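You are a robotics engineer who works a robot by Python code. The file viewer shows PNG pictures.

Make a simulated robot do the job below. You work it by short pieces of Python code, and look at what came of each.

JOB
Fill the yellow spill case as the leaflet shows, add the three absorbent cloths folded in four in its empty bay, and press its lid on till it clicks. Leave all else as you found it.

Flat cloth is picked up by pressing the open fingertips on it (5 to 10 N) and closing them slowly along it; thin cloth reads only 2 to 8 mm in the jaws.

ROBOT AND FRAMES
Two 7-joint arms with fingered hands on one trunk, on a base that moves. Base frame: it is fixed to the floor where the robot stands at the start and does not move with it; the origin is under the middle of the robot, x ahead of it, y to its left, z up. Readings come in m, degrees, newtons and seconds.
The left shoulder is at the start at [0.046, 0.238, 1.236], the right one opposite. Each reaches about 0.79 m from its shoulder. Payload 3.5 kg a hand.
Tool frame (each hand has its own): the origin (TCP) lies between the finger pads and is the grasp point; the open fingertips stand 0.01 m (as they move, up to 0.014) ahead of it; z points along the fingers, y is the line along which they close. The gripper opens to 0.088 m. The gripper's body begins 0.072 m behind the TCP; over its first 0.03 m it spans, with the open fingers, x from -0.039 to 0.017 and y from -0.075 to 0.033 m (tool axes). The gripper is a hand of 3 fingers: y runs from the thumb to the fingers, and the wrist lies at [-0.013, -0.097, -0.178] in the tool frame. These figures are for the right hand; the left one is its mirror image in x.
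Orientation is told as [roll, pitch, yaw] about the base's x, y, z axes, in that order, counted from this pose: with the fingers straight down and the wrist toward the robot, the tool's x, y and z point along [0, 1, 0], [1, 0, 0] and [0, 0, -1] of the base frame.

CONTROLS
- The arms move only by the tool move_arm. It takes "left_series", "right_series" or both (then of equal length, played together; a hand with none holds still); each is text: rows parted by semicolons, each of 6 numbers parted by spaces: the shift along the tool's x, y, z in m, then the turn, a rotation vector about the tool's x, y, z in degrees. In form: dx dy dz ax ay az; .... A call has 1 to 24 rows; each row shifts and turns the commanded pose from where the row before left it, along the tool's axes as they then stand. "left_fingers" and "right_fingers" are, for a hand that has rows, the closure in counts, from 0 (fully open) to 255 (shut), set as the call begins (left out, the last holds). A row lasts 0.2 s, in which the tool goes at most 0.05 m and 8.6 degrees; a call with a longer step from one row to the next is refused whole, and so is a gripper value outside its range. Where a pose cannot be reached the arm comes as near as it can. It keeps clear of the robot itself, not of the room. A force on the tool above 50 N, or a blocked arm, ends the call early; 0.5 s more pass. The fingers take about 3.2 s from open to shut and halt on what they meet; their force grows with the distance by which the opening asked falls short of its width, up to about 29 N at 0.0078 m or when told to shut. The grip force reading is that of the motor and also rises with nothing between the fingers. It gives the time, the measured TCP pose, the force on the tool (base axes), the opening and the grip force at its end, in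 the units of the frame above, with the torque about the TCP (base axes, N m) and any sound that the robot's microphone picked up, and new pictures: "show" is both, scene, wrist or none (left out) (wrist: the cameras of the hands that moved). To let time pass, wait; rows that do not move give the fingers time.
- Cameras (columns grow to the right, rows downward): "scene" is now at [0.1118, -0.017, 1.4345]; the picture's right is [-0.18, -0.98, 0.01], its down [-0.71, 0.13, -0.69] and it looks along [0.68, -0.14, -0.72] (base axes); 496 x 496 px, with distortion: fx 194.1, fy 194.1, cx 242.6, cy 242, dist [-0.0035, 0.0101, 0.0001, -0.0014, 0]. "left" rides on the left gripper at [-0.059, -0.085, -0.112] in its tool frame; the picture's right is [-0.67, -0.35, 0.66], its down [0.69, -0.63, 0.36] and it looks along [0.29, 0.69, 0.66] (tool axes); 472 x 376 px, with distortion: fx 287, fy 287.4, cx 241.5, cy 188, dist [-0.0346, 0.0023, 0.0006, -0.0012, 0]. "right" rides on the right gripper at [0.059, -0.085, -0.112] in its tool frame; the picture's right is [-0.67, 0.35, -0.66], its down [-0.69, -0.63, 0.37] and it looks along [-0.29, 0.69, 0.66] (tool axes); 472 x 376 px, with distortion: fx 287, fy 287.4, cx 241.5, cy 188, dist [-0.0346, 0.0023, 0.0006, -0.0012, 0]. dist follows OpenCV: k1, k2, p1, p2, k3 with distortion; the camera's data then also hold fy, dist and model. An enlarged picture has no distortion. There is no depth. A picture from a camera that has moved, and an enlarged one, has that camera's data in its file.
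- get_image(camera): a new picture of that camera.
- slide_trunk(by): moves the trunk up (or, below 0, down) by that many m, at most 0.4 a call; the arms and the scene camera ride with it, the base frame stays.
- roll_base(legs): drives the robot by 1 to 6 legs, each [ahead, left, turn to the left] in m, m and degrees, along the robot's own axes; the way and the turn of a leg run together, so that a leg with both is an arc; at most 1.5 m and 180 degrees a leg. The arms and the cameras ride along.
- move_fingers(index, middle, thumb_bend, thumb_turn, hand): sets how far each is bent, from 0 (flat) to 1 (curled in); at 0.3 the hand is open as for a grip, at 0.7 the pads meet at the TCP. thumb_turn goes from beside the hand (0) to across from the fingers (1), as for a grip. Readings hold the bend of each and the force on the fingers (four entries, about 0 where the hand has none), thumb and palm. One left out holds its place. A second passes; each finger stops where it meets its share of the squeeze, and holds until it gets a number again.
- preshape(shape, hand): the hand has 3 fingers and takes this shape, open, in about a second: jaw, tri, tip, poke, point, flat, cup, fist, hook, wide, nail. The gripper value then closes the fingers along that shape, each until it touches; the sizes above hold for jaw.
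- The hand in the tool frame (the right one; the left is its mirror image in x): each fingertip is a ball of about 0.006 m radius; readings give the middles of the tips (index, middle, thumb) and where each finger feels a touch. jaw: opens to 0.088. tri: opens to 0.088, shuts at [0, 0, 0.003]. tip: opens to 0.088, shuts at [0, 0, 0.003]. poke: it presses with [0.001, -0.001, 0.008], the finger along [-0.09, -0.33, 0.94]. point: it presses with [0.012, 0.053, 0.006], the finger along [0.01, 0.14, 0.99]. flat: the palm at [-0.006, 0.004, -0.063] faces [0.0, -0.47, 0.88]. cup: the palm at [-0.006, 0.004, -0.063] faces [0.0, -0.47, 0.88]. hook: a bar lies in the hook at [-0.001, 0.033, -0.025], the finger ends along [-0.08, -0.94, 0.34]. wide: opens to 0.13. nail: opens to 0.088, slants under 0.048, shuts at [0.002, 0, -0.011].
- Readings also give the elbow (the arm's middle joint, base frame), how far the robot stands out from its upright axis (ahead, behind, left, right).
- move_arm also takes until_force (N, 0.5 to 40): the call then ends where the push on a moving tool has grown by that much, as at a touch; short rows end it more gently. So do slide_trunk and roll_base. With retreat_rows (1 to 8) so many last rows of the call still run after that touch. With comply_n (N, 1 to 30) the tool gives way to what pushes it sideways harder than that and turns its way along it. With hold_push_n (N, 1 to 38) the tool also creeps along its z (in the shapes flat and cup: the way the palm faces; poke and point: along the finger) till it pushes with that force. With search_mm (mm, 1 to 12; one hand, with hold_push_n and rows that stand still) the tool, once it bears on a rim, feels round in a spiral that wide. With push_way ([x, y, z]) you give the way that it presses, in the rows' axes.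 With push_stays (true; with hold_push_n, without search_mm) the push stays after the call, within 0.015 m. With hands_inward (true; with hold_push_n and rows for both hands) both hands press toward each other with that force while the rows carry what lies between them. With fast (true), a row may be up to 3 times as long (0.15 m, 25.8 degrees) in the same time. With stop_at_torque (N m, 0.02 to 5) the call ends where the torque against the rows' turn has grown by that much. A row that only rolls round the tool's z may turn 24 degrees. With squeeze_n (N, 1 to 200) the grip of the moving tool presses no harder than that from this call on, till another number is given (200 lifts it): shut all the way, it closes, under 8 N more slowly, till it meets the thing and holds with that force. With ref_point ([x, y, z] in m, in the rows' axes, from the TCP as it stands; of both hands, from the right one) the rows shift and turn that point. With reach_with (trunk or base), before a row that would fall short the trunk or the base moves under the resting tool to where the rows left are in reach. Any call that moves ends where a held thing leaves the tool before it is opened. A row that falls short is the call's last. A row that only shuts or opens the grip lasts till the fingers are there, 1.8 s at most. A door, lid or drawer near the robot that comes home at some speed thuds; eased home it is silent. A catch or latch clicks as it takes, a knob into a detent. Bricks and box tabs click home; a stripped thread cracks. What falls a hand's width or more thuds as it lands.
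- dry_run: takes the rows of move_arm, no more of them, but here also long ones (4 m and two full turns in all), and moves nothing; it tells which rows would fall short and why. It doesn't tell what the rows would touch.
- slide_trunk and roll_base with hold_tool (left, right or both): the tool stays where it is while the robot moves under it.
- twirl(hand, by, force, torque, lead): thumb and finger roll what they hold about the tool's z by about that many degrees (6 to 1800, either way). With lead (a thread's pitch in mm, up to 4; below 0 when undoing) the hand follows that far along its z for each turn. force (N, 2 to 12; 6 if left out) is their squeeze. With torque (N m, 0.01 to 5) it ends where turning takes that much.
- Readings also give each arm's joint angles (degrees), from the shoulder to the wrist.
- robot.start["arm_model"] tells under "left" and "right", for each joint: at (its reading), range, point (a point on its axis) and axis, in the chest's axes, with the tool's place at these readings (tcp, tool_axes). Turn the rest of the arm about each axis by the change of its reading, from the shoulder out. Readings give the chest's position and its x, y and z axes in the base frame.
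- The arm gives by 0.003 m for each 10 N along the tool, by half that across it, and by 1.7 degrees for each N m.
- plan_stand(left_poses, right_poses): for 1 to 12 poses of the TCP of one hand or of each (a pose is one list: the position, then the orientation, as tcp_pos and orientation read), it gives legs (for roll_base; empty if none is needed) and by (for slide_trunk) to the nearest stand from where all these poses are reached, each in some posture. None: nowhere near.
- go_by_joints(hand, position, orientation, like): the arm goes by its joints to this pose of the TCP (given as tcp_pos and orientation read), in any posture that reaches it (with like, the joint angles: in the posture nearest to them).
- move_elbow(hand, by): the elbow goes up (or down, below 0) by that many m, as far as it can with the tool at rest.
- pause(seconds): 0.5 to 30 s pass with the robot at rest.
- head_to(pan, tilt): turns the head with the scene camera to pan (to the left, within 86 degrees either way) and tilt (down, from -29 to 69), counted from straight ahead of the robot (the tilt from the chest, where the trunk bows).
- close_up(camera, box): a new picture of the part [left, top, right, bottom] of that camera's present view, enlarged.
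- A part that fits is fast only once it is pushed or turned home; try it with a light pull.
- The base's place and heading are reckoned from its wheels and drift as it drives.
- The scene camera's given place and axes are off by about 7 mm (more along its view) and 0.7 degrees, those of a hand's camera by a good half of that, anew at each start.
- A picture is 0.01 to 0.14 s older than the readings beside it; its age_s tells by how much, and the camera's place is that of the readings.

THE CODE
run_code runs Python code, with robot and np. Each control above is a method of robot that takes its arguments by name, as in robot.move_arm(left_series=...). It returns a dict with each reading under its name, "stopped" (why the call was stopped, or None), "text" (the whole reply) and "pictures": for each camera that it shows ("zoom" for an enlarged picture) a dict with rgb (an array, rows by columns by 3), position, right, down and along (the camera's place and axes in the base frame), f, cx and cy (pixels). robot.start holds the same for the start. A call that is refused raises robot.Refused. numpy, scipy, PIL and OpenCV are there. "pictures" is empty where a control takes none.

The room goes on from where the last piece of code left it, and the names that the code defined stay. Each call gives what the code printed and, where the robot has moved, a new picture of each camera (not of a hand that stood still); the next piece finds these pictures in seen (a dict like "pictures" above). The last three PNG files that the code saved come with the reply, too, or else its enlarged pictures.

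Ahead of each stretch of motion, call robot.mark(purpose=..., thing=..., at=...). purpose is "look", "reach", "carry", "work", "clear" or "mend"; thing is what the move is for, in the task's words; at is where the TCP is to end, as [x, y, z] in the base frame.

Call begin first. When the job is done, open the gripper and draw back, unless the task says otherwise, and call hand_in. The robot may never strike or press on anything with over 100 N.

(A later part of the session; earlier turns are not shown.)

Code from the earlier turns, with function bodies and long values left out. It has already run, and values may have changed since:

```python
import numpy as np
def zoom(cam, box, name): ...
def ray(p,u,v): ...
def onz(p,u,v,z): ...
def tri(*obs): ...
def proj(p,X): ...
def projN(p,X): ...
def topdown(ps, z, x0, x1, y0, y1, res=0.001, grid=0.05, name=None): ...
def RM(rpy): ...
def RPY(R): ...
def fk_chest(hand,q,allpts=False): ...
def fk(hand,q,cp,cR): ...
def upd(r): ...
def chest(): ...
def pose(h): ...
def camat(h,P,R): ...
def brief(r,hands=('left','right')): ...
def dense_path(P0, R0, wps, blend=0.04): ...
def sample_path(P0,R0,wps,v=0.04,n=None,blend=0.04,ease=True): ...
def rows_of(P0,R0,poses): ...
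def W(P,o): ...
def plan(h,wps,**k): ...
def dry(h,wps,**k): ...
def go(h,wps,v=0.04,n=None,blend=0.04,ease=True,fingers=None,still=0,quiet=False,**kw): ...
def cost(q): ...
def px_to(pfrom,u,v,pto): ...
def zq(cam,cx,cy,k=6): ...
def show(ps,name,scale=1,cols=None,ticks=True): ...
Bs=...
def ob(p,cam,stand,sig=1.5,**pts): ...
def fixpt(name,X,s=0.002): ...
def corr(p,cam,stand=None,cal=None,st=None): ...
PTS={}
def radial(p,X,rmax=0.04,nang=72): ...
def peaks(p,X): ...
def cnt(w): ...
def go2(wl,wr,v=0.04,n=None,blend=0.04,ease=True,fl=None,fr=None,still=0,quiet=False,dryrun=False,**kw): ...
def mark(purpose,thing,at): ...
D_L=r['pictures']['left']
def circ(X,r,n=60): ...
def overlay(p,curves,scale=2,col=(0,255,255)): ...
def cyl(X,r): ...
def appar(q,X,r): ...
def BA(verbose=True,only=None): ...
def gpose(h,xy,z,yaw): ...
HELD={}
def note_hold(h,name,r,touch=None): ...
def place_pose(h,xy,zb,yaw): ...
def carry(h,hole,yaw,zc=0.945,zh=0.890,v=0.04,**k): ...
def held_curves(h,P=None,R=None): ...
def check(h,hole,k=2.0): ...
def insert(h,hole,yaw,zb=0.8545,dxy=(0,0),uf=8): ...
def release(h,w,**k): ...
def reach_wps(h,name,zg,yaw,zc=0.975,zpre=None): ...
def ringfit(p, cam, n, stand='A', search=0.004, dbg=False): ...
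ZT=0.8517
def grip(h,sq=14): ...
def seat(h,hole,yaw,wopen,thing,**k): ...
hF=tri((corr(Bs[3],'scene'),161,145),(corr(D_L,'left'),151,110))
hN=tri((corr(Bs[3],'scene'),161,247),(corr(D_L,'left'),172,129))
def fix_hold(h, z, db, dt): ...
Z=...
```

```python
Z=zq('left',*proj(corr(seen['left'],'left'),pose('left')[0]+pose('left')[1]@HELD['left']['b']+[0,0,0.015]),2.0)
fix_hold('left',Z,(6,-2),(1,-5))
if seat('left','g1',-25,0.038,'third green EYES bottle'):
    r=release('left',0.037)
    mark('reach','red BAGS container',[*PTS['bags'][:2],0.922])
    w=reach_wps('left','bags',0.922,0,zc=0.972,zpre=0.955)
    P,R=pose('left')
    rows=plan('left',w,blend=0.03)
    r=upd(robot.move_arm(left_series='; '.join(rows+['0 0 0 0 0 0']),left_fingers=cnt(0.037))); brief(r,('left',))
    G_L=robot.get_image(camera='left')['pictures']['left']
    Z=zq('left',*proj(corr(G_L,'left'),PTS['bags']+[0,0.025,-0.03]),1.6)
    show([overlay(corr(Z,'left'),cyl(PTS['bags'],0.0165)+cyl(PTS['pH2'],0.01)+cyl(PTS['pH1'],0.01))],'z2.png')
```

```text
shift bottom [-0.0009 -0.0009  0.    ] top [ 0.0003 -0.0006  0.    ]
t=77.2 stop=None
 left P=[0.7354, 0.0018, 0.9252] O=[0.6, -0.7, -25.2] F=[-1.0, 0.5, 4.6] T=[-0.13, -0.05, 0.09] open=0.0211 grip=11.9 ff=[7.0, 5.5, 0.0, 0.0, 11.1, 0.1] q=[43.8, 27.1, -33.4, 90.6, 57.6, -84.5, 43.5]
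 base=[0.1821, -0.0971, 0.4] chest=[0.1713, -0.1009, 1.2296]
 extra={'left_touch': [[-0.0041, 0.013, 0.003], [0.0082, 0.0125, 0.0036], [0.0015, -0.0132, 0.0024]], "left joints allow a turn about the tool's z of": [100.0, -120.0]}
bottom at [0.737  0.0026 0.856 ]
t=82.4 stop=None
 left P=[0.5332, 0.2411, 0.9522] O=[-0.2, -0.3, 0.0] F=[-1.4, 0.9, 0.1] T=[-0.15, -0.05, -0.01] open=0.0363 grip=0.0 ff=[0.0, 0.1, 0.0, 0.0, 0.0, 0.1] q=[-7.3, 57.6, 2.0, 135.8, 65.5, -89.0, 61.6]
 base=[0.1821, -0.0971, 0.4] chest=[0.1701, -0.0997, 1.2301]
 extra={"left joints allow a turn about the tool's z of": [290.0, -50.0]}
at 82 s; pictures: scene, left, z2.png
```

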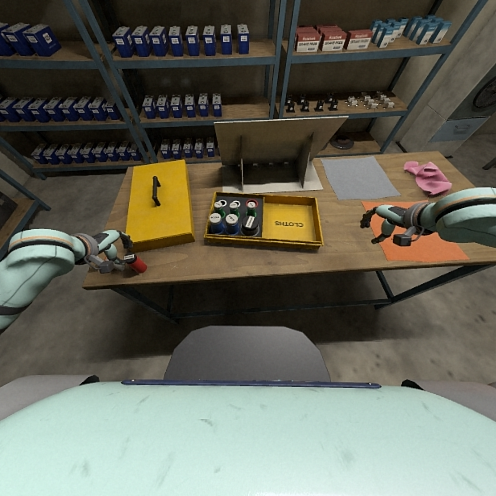

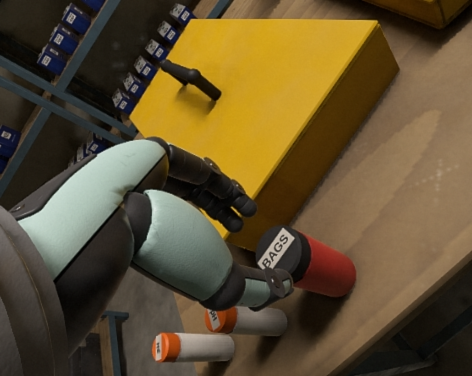

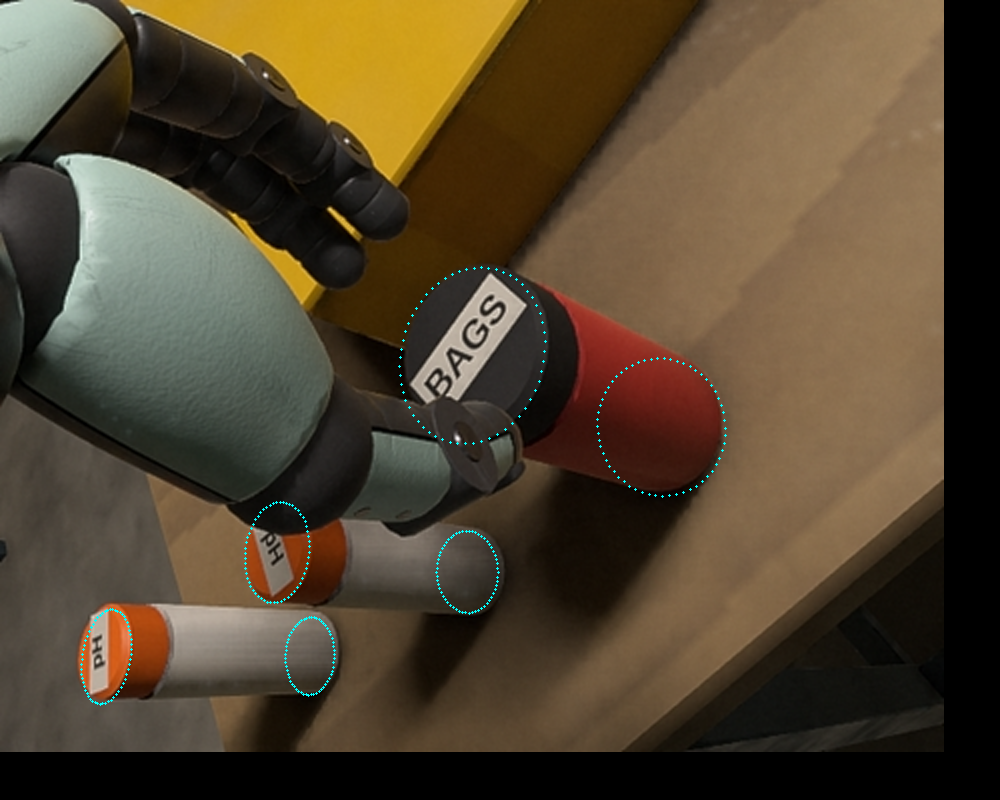

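```python
r=go('left',[gpose('left',PTS['bags'],0.922,0)],v=0.012,fingers=cnt(0.048),quiet=True)
r=grip('left',13); note_hold('left','bags',0.0165,r['left_touch'])
mark('carry','red BAGS container',place_pose('left',PTS['red'],0.856,-35)[0])
def carry_near(hole,yaw):
    P,R=pose('left'); w=carry('left',hole,yaw,zc=0.948)
    zt=w[1][0][2]
    return [(P+[0.0,0,0.06],R),W([P[0]+0.05,P[1]-0.05,zt-0.005],[0,0,yaw*0.2])]+w[1:]
wl=carry_near('red',-35)
d=dry('left',wl,blend=0.025)
if 'every row is in reach' in d['text']:
    r=go('left',wl,blend=0.025,still=1)
    Z=check('left','red')
```

```text
grip 0.0277 9.5 [4.7, 3.4, 0.0, 0.1, 8.4, 0.0] [[-0.0039, 0.0142, 0.0026], [0.0079, 0.0142, 0.004], [-0.0001, -0.0184, 0.0025]]
seen [ 0.0017 -0.0003  0.0699] felt [ 0.0018 -0.0015]
17 rows every row is in reach
left fingertips at the last pose, as now bent (base frame): [[0.804, -0.131, 0.957], [0.811, -0.119, 0.956], [0.773, -0.103, 0.958]]
t=90.2 stop=None
 left P=[0.7913, -0.116, 0.9599] O=[0.1, -0.1, -34.9] F=[-1.3, 1.5, 0.4] T=[-0.09, -0.06, 0.05] open=0.0277 grip=9.0 ff=[5.3, 3.6, 0.0, 0.1, 8.6, 0.0] q=[64.2, 13.0, -39.1, 61.8, 62.8, -76.0, 31.4]
 base=[0.1821, -0.0971, 0.4] chest=[0.1722, -0.1014, 1.2291]
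 extra={'left_touch': [[-0.0029, 0.0147, 0.0028], [0.0069, 0.0155, 0.0032], [-0.001, -0.0176, 0.0017]], "left joints allow a turn about the tool's z of": [40.0, -80.0]}
at 90 s; pictures: scene, left, z1.png
```

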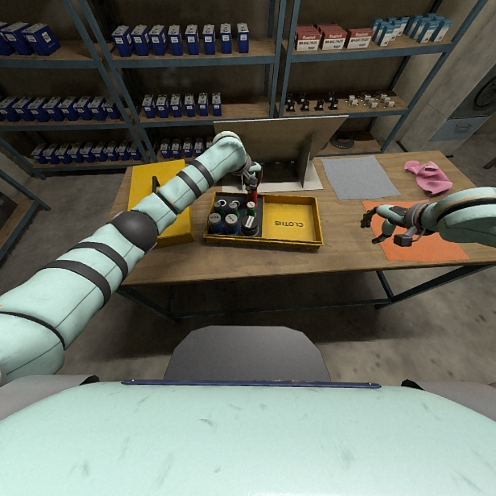

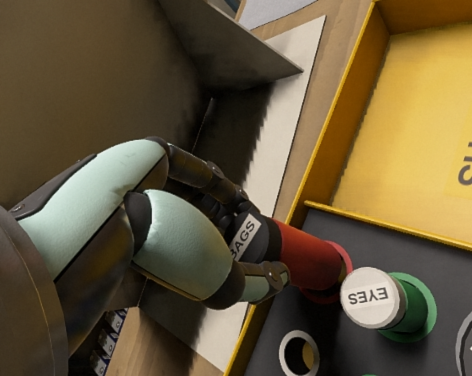

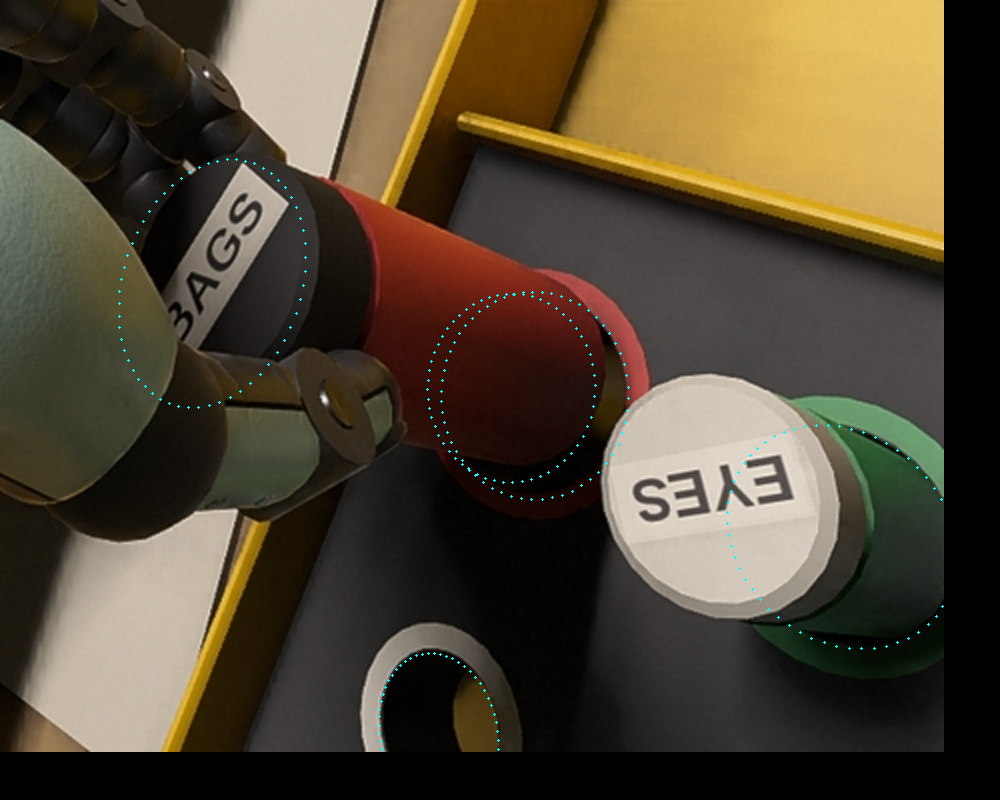

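```python
fix_hold('left',Z,(10,-18),(14,-5))
Z=check('left','red')
```

```text
shift bottom [-0.0008 -0.0036  0.    ] top [-0.0021 -0.0013  0.    ]
at 90 s; pictures: z1.png
```

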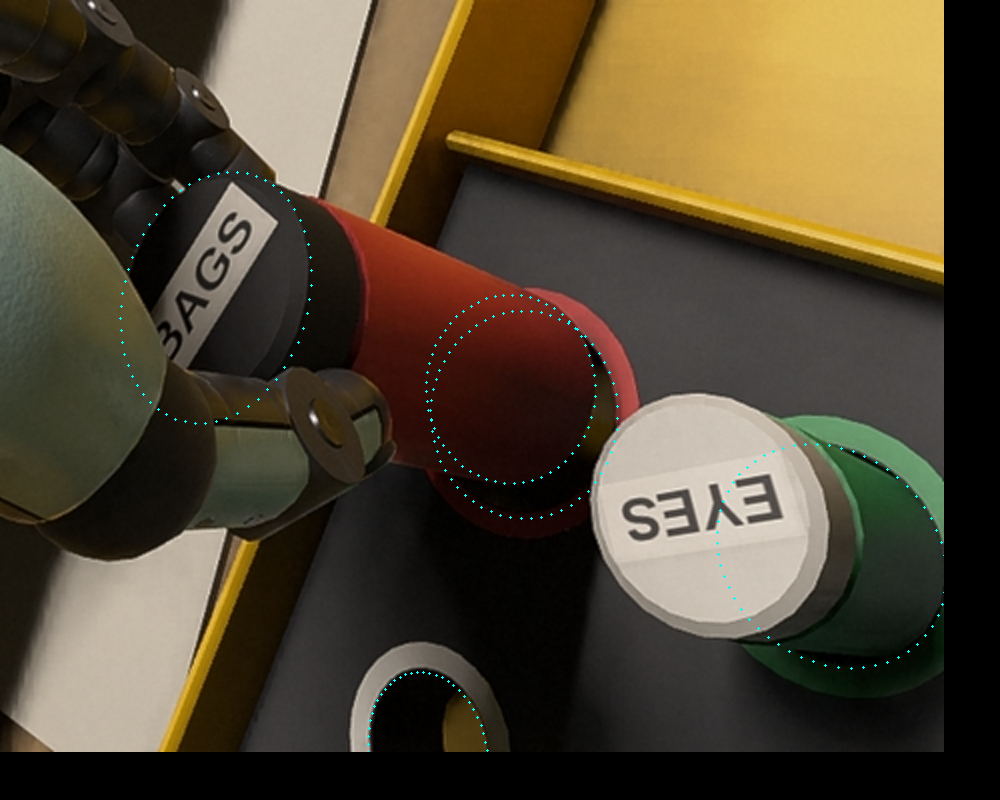

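```python
def fetch(name,hole,yaw,thing,zg=0.915):
    mark('reach',thing,[*PTS[name][:2],zg])
    w=reach_wps('left',name,zg,5,zc=0.972)
    r=go('left',w,blend=0.025,fingers=cnt(0.04))
    if r['stopped']: return None
    r=grip('left',11); note_hold('left',name,0.01,r['left_touch'])
    mark('carry',thing,place_pose('left',PTS[hole],0.856,yaw)[0])
    P,R=pose('left'); w=carry('left',hole,yaw,zc=0.948); zt=w[1][0][2]
    wl=[(P+[0.0,0,0.07],R),W([P[0]+0.04,P[1]-0.06,zt],[0,0,yaw*0.2])]+w[1:]
    d=robot.dry_run(left_series='; '.join(plan('left',wl,blend=0.025)))
    if 'every row is in reach' not in d['text']: print(d['text']); return None
    r=go('left',wl,blend=0.025,still=1)
    return check('left',hole,2.4)
if seat('left','red',-35,0.04,'red BAGS container'):
    r=release('left',0.041)
    Z=fetch('pH2','w2',-25,'first white pH tube')
```

```text
t=92.2 stop=None
 left P=[0.7933, -0.1152, 0.9266] O=[1.3, 1.6, -34.9] F=[-2.4, 1.0, 4.1] T=[-0.04, 0.01, 0.09] open=0.0277 grip=11.4 ff=[5.0, 4.0, 0.1, 0.0, 9.2, 0.0] q=[63.9, 10.7, -40.7, 55.7, 60.4, -71.7, 27.9]
 base=[0.182, -0.0971, 0.4] chest=[0.1714, -0.1014, 1.2292]
 extra={'left_touch': [[-0.0031, 0.0143, 0.0033], [0.0082, 0.0148, 0.0031], [-0.0003, -0.0173, 0.0015]], "left joints allow a turn about the tool's z of": [30.0, -70.0]}
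bottom at [ 0.7916 -0.1141  0.8567]
t=98.1 stop=None
 left P=[0.5352, 0.3085, 0.9147] O=[-0.3, 0.3, 4.9] F=[-0.9, 1.0, 0.2] T=[-0.18, -0.05, -0.17] open=0.0405 grip=0.1 ff=[0.0, 0.1, 0.0, 0.0, 0.1, 0.0] q=[-14.2, 58.8, 6.0, 125.2, 62.5, -75.2, 51.6]
 base=[0.182, -0.0971, 0.4] chest=[0.1701, -0.0996, 1.2295]
 extra={"left joints allow a turn about the tool's z of": [280.0, -190.0]}
grip 0.0126 8.9 [6.1, 2.7, 0.0, 0.1, 8.4, 0.1] [[-0.0042, 0.009, 0.0039], [0.0069, 0.0071, 0.0026], [0.0004, -0.0111, 0.0032]]
seen [ 0.0007 -0.0018  0.0623] felt [ 0.0001 -0.0005]
t=104.6 stop=None
 left P=[0.7895, -0.0541, 0.9523] O=[-0.1, 0.2, -25.0] F=[-0.4, 1.0, 1.4] T=[-0.13, 0.25, -0.06] open=0.0106 grip=10.8 ff=[8.7, 2.9, 0.0, 0.0, 11.1, 0.0] q=[59.5, 21.3, -40.5, 71.5, 61.2, -79.0, 43.5]
 base=[0.1821, -0.0971, 0.4] chest=[0.1721, -0.1011, 1.2293]
 extra={'left_touch': [[-0.0042, 0.0101, 0.0047], [0.0066, 0.0063, 0.0034], [0.0006, -0.0117, 0.0031]], "left joints allow a turn about the tool's z of": [60.0, -90.0]}
at 105 s; pictures: scene, left, z1.png
```

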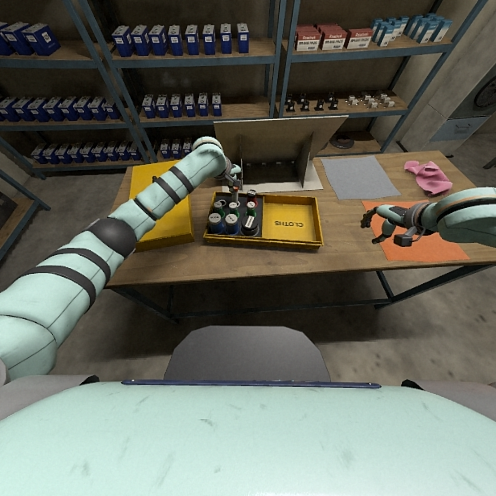

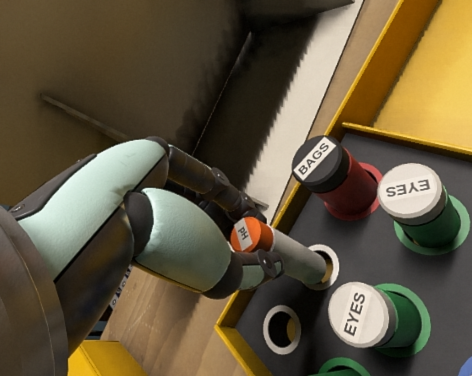

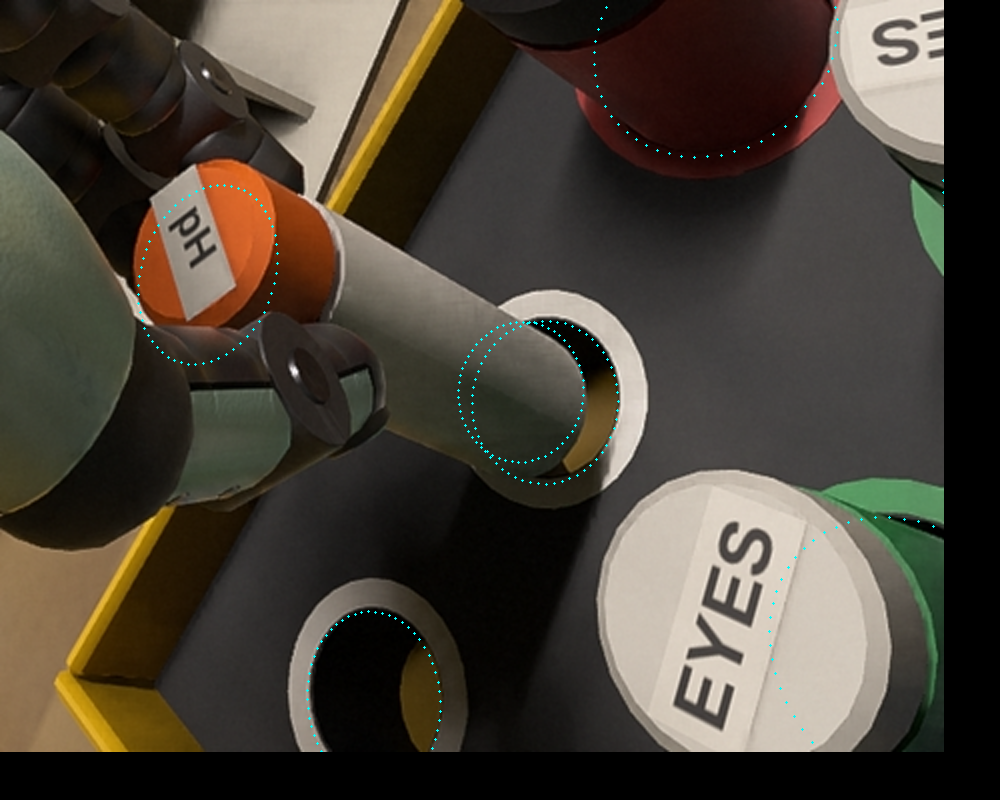

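```python
fix_hold('left',Z,(1,8),(-3,-23))
print(RPY(place_pose('left',PTS['w2'],0.856,-25)[1]))
if seat('left','w2',-25,0.032,'first white pH tube'):
    r=release('left',0.031)
    P,R=pose('left')
    def fetch2(name,hole,yaw,thing,zg=0.913):
        mark('reach',thing,[*PTS[name][:2],zg])
        w=reach_wps('left',name,zg,5,zc=0.972); w=w[:-1]+[(w[-1][0]+w[-1][1]@np.array([-0.001,0,0]),w[-1][1])]
        rows=plan('left',w,blend=0.025)
        r=upd(robot.move_arm(left_series='; '.join(rows),left_fingers=cnt(0.035))); brief(r,('left',))
        if r['stopped']: return None
        r=grip('left',9); note_hold('left',name,0.01,r['left_touch'])
        mark('carry',thing,place_pose('left',PTS[hole],0.856,yaw)[0])
        P,R=pose('left'); w=carry('left',hole,yaw,zc=0.948); zt=w[1][0][2]
        wl=[(P+[0.0,0,0.075],R),W([P[0]+0.04,P[1]-0.08,zt],[0,0,yaw*0.2])]+w[1:]
        d=robot.dry_run(left_series='; '.join(plan('left',wl,blend=0.025)))
        if 'every row is in reach' not in d['text']: print(d['text']); return None
        r=go('left',wl,blend=0.025,still=1)
        return check('left',hole,2.4)
    Z=fetch2('pH1','w1',-25,'second white pH tube')
```

```text
shift bottom [-0.0007  0.0009  0.    ] top [ 0.002  -0.0019  0.    ]
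[ -1.5729  -2.5238 -24.9654]
t=106.5 stop=None
 left P=[0.7895, -0.0515, 0.9185] O=[-1.4, -2.3, -24.9] F=[-0.3, 0.9, 3.0] T=[-0.09, 0.07, 0.02] open=0.0106 grip=10.7 ff=[9.0, 3.2, 0.0, 0.0, 11.4, 0.0] q=[55.5, 21.0, -41.1, 70.4, 56.5, -70.5, 40.1]
 base=[0.1821, -0.0971, 0.4] chest=[0.1716, -0.101, 1.2293]
 extra={'left_touch': [[-0.0035, 0.0097, 0.0043], [0.0049, 0.0074, 0.003], [0.0002, -0.0103, 0.003]], "left joints allow a turn about the tool's z of": [60.0, -90.0]}
bottom at [ 0.79   -0.0527  0.8562]
t=112.3 stop=None
 left P=[0.5445, 0.368, 0.9104] O=[-0.1, 0.1, 4.8] F=[-1.3, 0.5, 1.9] T=[-0.1, 0.1, -0.07] open=0.0328 grip=0.1 ff=[0.0, 0.0, 0.1, 0.0, 0.0, 0.0] q=[-17.0, 68.1, 6.5, 114.7, 67.4, -60.2, 41.8]
 base=[0.182, -0.0971, 0.4] chest=[0.17, -0.0994, 1.2302]
 extra={"left joints allow a turn about the tool's z of": [260.0, -80.0]}
grip 0.0113 6.4 [5.0, 2.9, 0.0, 0.1, 7.2, 0.0] [[-0.0048, 0.0102, 0.0036], [0.0058, 0.0073, 0.0034], [-0.0001, -0.0101, 0.0034]]
seen [ 0.0015 -0.0011  0.0587] felt [-0.0011  0.0003]
t=118.2 stop=None
 left P=[0.7937, -0.0012, 0.9505] O=[-0.1, 0.0, -25.0] F=[-0.9, 0.7, 0.5] T=[-0.17, 0.13, 0.02] open=0.0115 grip=9.0 ff=[6.5, 2.8, 0.1, 0.0, 9.4, 0.0] q=[57.7, 29.0, -41.3, 74.2, 66.0, -75.8, 39.4]
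 base=[0.1821, -0.0971, 0.4] chest=[0.1719, -0.1007, 1.2295]
 extra={'left_touch': [[-0.0053, 0.0102, 0.0036], [0.0063, 0.0074, 0.003], [-0.0003, -0.0093, 0.0026]], "left joints allow a turn about the tool's z of": [60.0, -100.0]}
at 118 s; pictures: scene, left, z1.png
```

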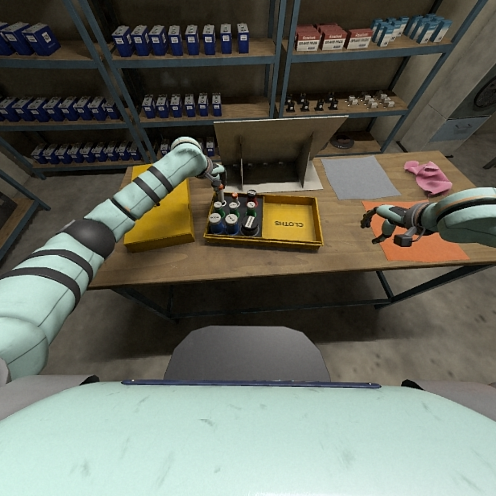

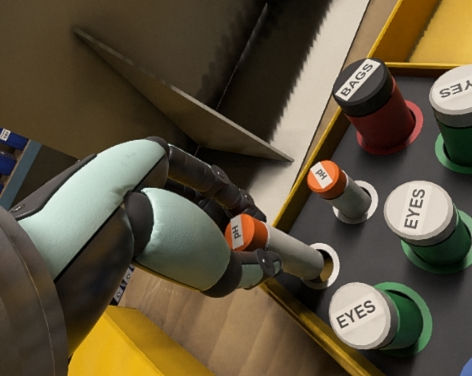

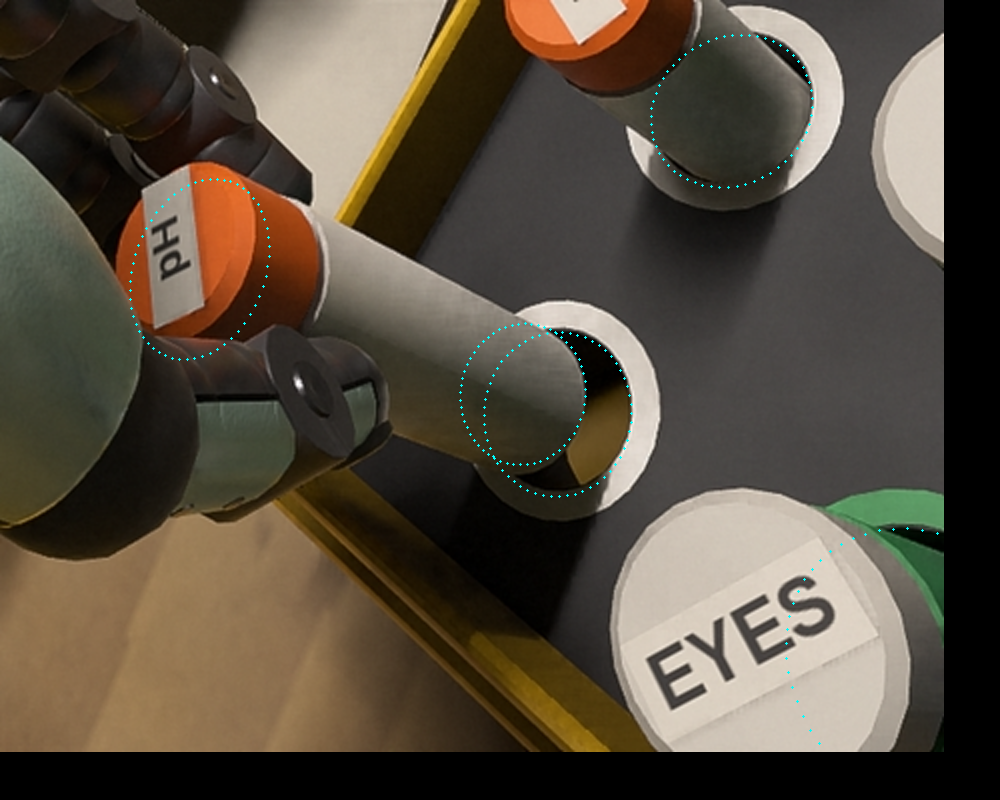

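```python
fix_hold('left',Z,(0,3),(0,-12))
if seat('left','w1',-25,0.032,'second white pH tube'):
    r=release('left',0.031)
    P,R=pose('left')
    r=go('left',[(P+[0,0,0.07],R),W([0.62,0.10,1.02],[0,0,-15])],blend=0.03,still=1)
    K=[zq('scene',240,218),zq('scene',360,185),zq('scene',425,180),zq('scene',420,230,4.5)]
    show(K,'z1.png',cols=2,scale=1.5)
```

```text
shift bottom [-0.0002  0.0004  0.    ] top [ 0.0008 -0.0011  0.    ]
t=120.0 stop=None
 left P=[0.7944, 0.0001, 0.9146] O=[-0.9, -1.2, -25.0] F=[-2.1, 1.8, 4.0] T=[-0.26, -0.02, 0.1] open=0.0115 grip=9.0 ff=[6.5, 3.1, 0.0, 0.0, 9.9, 0.0] q=[54.6, 27.6, -41.8, 71.3, 62.2, -68.6, 35.5]
 base=[0.1821, -0.0971, 0.4] chest=[0.1718, -0.1008, 1.2295]
 extra={'left_touch': [[-0.0046, 0.0097, 0.0047], [0.0073, 0.0068, 0.0027], [-0.0017, -0.0099, 0.0023]], "left joints allow a turn about the tool's z of": [60.0, -100.0]}
bottom at [ 0.7947 -0.002   0.8559]
t=124.3 stop=None
 left P=[0.6197, 0.1004, 1.0197] O=[-0.4, 0.0, -15.2] F=[-0.7, 0.3, 0.9] T=[0.09, -0.02, -0.03] open=0.0308 grip=0.0 ff=[0.1, 0.0, 0.0, 0.0, 0.0, 0.1] q=[39.7, 59.7, -32.2, 128.0, 78.2, -97.2, 75.8]
 base=[0.1821, -0.0971, 0.4] chest=[0.1711, -0.1001, 1.2295]
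 extra={"left joints allow a turn about the tool's z of": [130.0, -50.0]}
at 124 s; pictures: scene, left, z1.png
```

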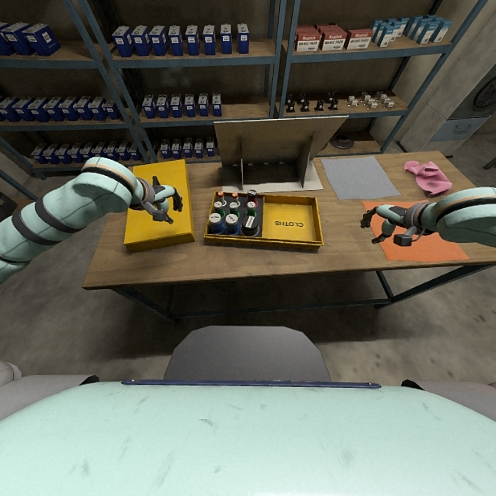

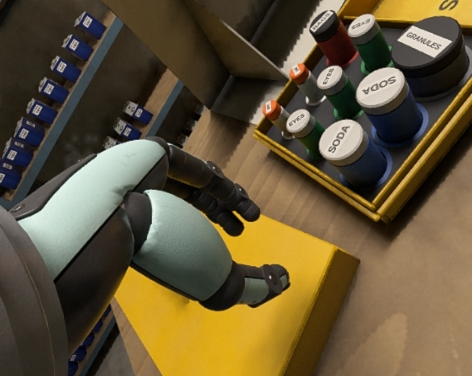

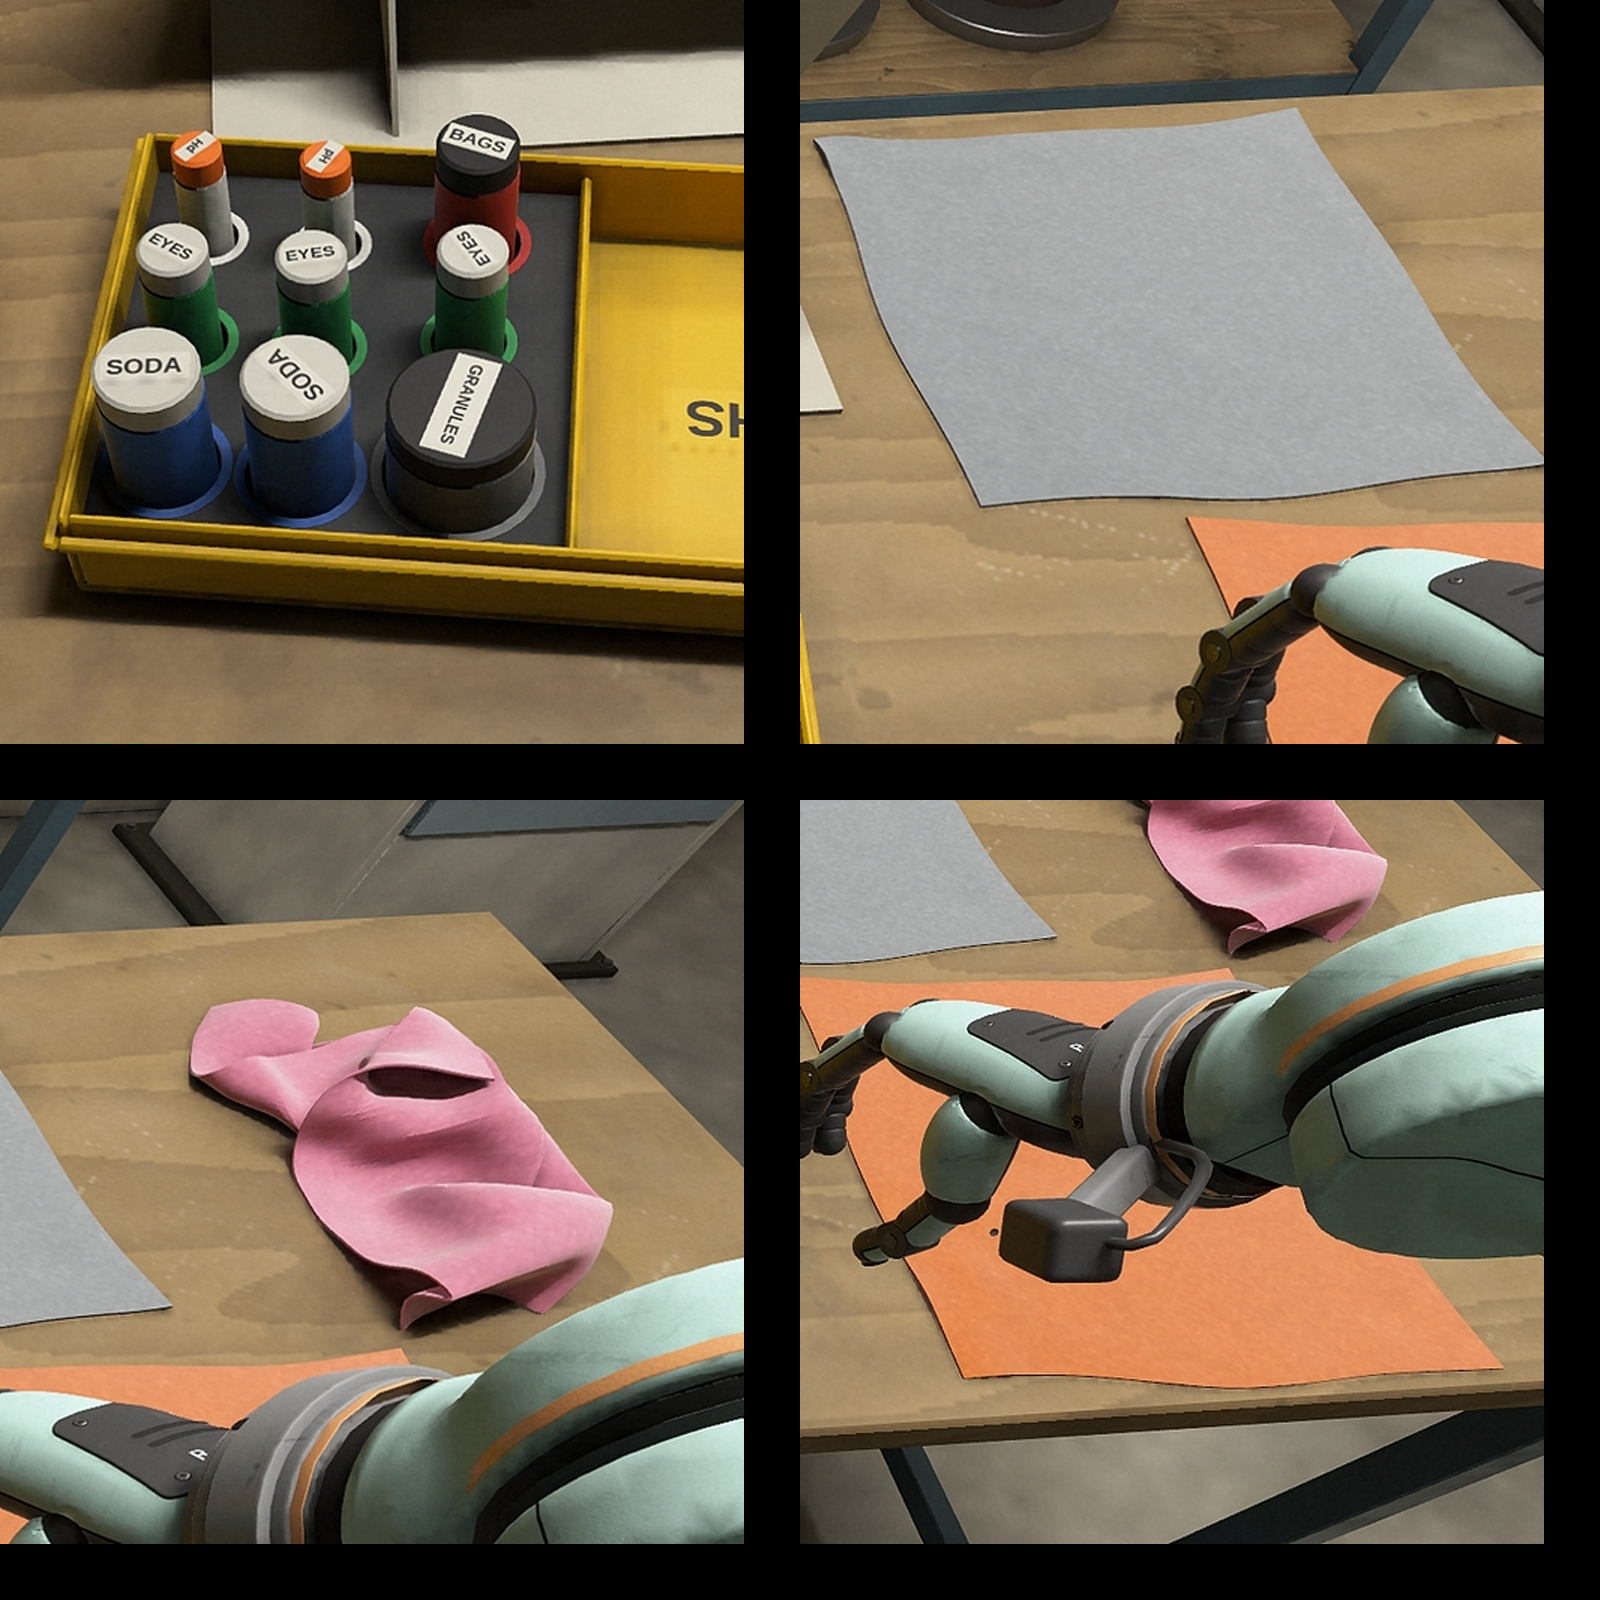

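```python
SK=seen['scene']
_=topdown([corr(SK,'scene')]+[corr(k,'scene') for k in K],ZT+0.001,0.5,1.2,-1.12,-0.1,res=0.0008,grid=0.05,name='top.png')
def P3(p,u,v,z=ZT+0.001,cam='scene'): return onz(corr(p,cam),u,v,z)
grey=[P3(K[1],(u-800)/1.5,v/1.5) for u,v in [(981,505),(1545,464),(1297,109),(815,141)]]
org=[P3(K[3],(964-800)/1.5,(1378-800)/1.5),P3(K[3],(1503-800)/1.5,(1367-800)/1.5),P3(K[3],(1228-800)/1.5,(969-800)/1.5),P3(K[1],(1186-800)/1.5,517/1.5)]
for c in (grey,org):
    print(np.array(c),[np.linalg.norm(c[i]-c[(i+1)%4]).round(3) for i in range(4)])
print('table', P3(K[2],490/1.5,(912-800)/1.5),P3(K[3],0,(1438-800)/1.5),P3(K[3],744/1.5,(1381-800)/1.5))
```

```text
[[ 0.8415 -0.4629  0.8527]
 [ 0.8692 -0.7206  0.8527]
 [ 1.1296 -0.6976  0.8527]
 [ 1.1011 -0.4393  0.8527]] [np.float64(0.259), np.float64(0.261), np.float64(0.26), np.float64(0.261)]
[[ 0.5727 -0.5567  0.8527]
 [ 0.5824 -0.8163  0.8527]
 [ 0.844  -0.8105  0.8527]
 [ 0.8351 -0.5509  0.8527]] [np.float64(0.26), np.float64(0.262), np.float64(0.26), np.float64(0.263)]
table [ 1.1657 -1.0104  0.8527] [ 0.54   -0.4686  0.8527] [ 0.5752 -0.8313  0.8527]
at 124 s; pictures: top.png
```

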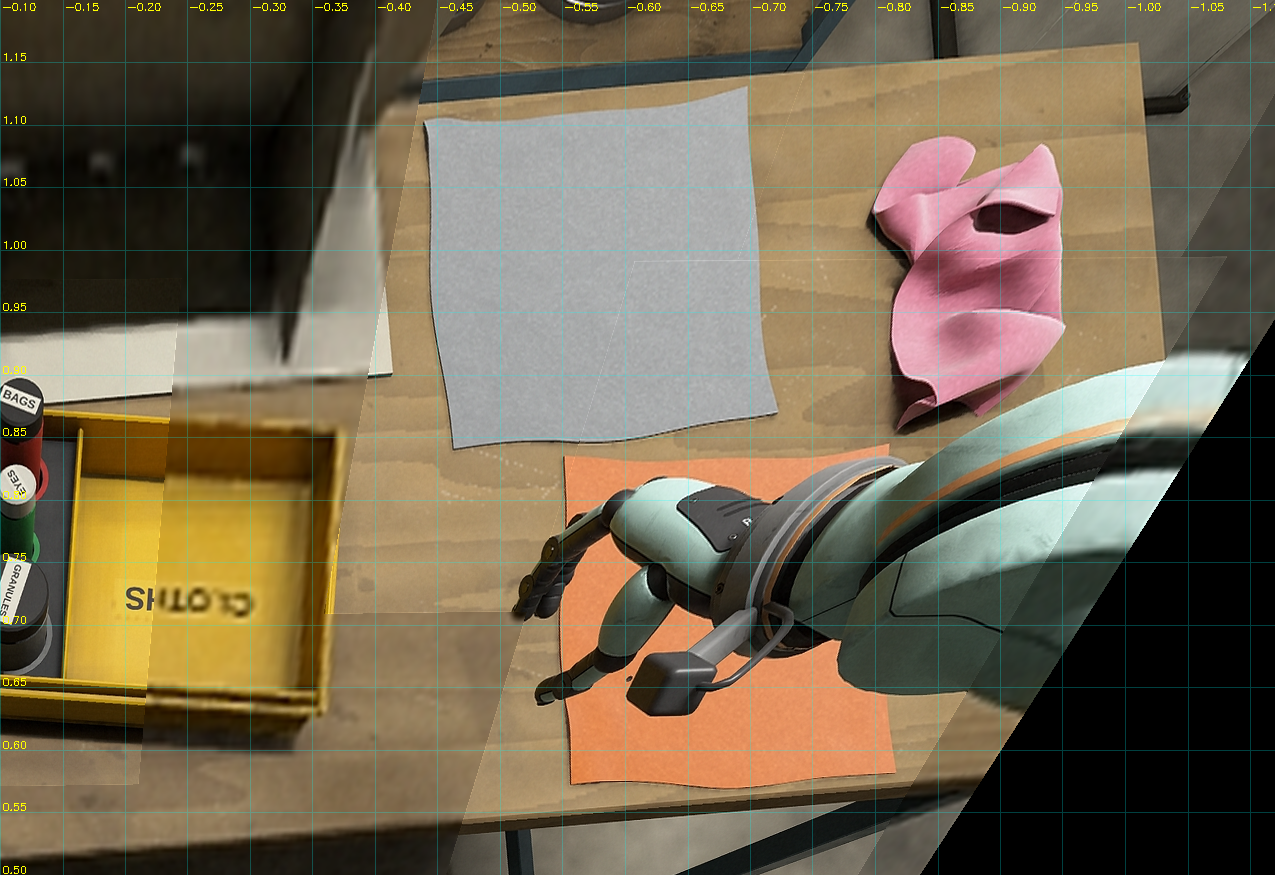

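```python
mark('reach','orange cloth',[0.81,-0.58,0.86])
r=upd(robot.roll_base(legs=[[0.036,-0.53,3]])); brief(r)
r=upd(robot.pause(seconds=0.5)); brief(r)
SB=robot.get_image(camera='scene')['pictures']['scene']
```

```text
t=127.8 stop=None
 left P=[0.6575, -0.3932, 1.02] O=[-0.3, 0.1, -12.0] F=[-0.6, 0.6, -0.8] T=[-0.24, 0.01, -0.17] open=0.0308 grip=0.0 ff=[0.0, 0.1, 0.1, 0.0, 0.0, 0.0] q=[39.8, 59.7, -32.2, 127.9, 78.3, -97.3, 75.8]
 right P=[0.6483, -0.9162, 0.9977] O=[0.5, 0.0, 13.6] F=[-1.5, 0.2, 0.0] T=[-0.12, -0.17, 0.08] open=0.037 grip=0.1 ff=[0.0, 0.0, 0.0, 0.1, 0.0, 0.0] q=[22.0, 93.9, -31.3, 131.3, 71.3, -57.1, 65.6]
 base=[0.2315, -0.6179, 3.9] chest=[0.221, -0.6186, 1.2295]
t=128.3 stop=None
 left P=[0.6574, -0.3921, 1.0197] O=[-0.4, 0.1, -12.0] F=[-0.8, 1.8, 0.3] T=[-0.28, -0.02, -0.13] open=0.0308 grip=0.1 ff=[0.1, 0.0, 0.1, 0.0, 0.1, 0.0] q=[39.8, 59.7, -32.2, 127.9, 78.3, -97.3, 75.8]
 right P=[0.6482, -0.9152, 0.9979] O=[0.4, 0.0, 13.6] F=[-1.4, 0.2, 0.0] T=[-0.12, -0.26, 0.0] open=0.037 grip=0.2 ff=[0.0, 0.1, 0.0, 0.0, 0.1, 0.0] q=[22.0, 93.9, -31.3, 131.3, 71.3, -57.2, 65.6]
 base=[0.2315, -0.6178, 3.9] chest=[0.2208, -0.6175, 1.2295]
 extra={'left_mean force': [-0.94, 1.7, 0.07], 'right_mean force': [-1.32, 0.34, -0.19]}
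at 128 s; pictures: scene, right, left
```

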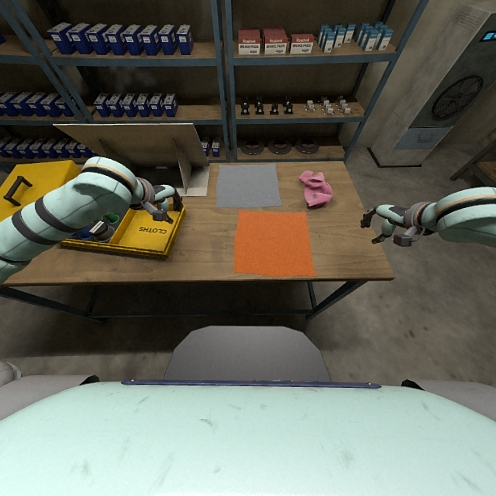

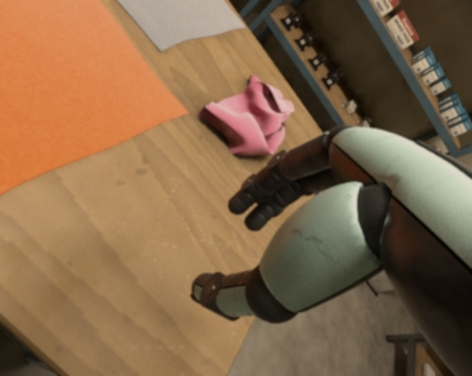

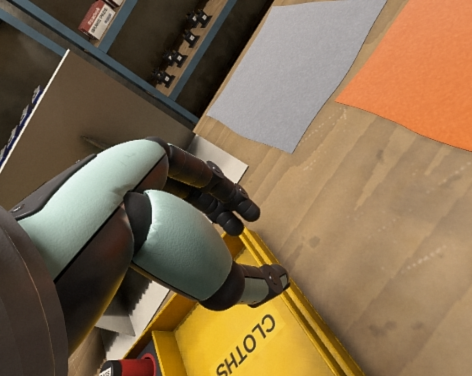

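```python
def scene_tiles(x0,x1,y0,y1,z=None,k=5):
    z=ZT if z is None else z
    s=robot.get_image(camera='scene')['pictures']['scene']; q=corr(s,'scene')
    u,v=projN(q,np.array([[x0,y0,z],[x0,y1,z],[x1,y0,z],[x1,y1,z]]))
    u0,u1,v0,v1=max(u.min(),0),min(u.max(),496),max(v.min(),0),min(v.max(),496); b=496/k
    nu=int(np.ceil((u1-u0)/(b-4))); nv=int(np.ceil((v1-v0)/(b-4))); out=[s]
    for i in range(nu):
        for j in range(nv):
            out.append(zq('scene',u0+(i+0.5)*(u1-u0)/nu,v0+(j+0.5)*(v1-v0)/nv,k))
    return out
def tmap(x0,x1,y0,y1,z=None,res=0.0007,name='top.png',k=5):
    z=ZT+0.001 if z is None else z
    T=scene_tiles(x0,x1,y0,y1,z,k); topdown([corr(t,'scene') for t in T],z,x0,x1,y0,y1,res=res,grid=0.05,name=name); return T
TB=tmap(0.52,1.2,-1.1,-0.1,res=0.0008)
PK=[zq('scene',315,188,6),zq('right',245,115,3.5)]
show(PK,'z1.png',scale=2)
```

```text
at 128 s; pictures: top.png, z1.png
```

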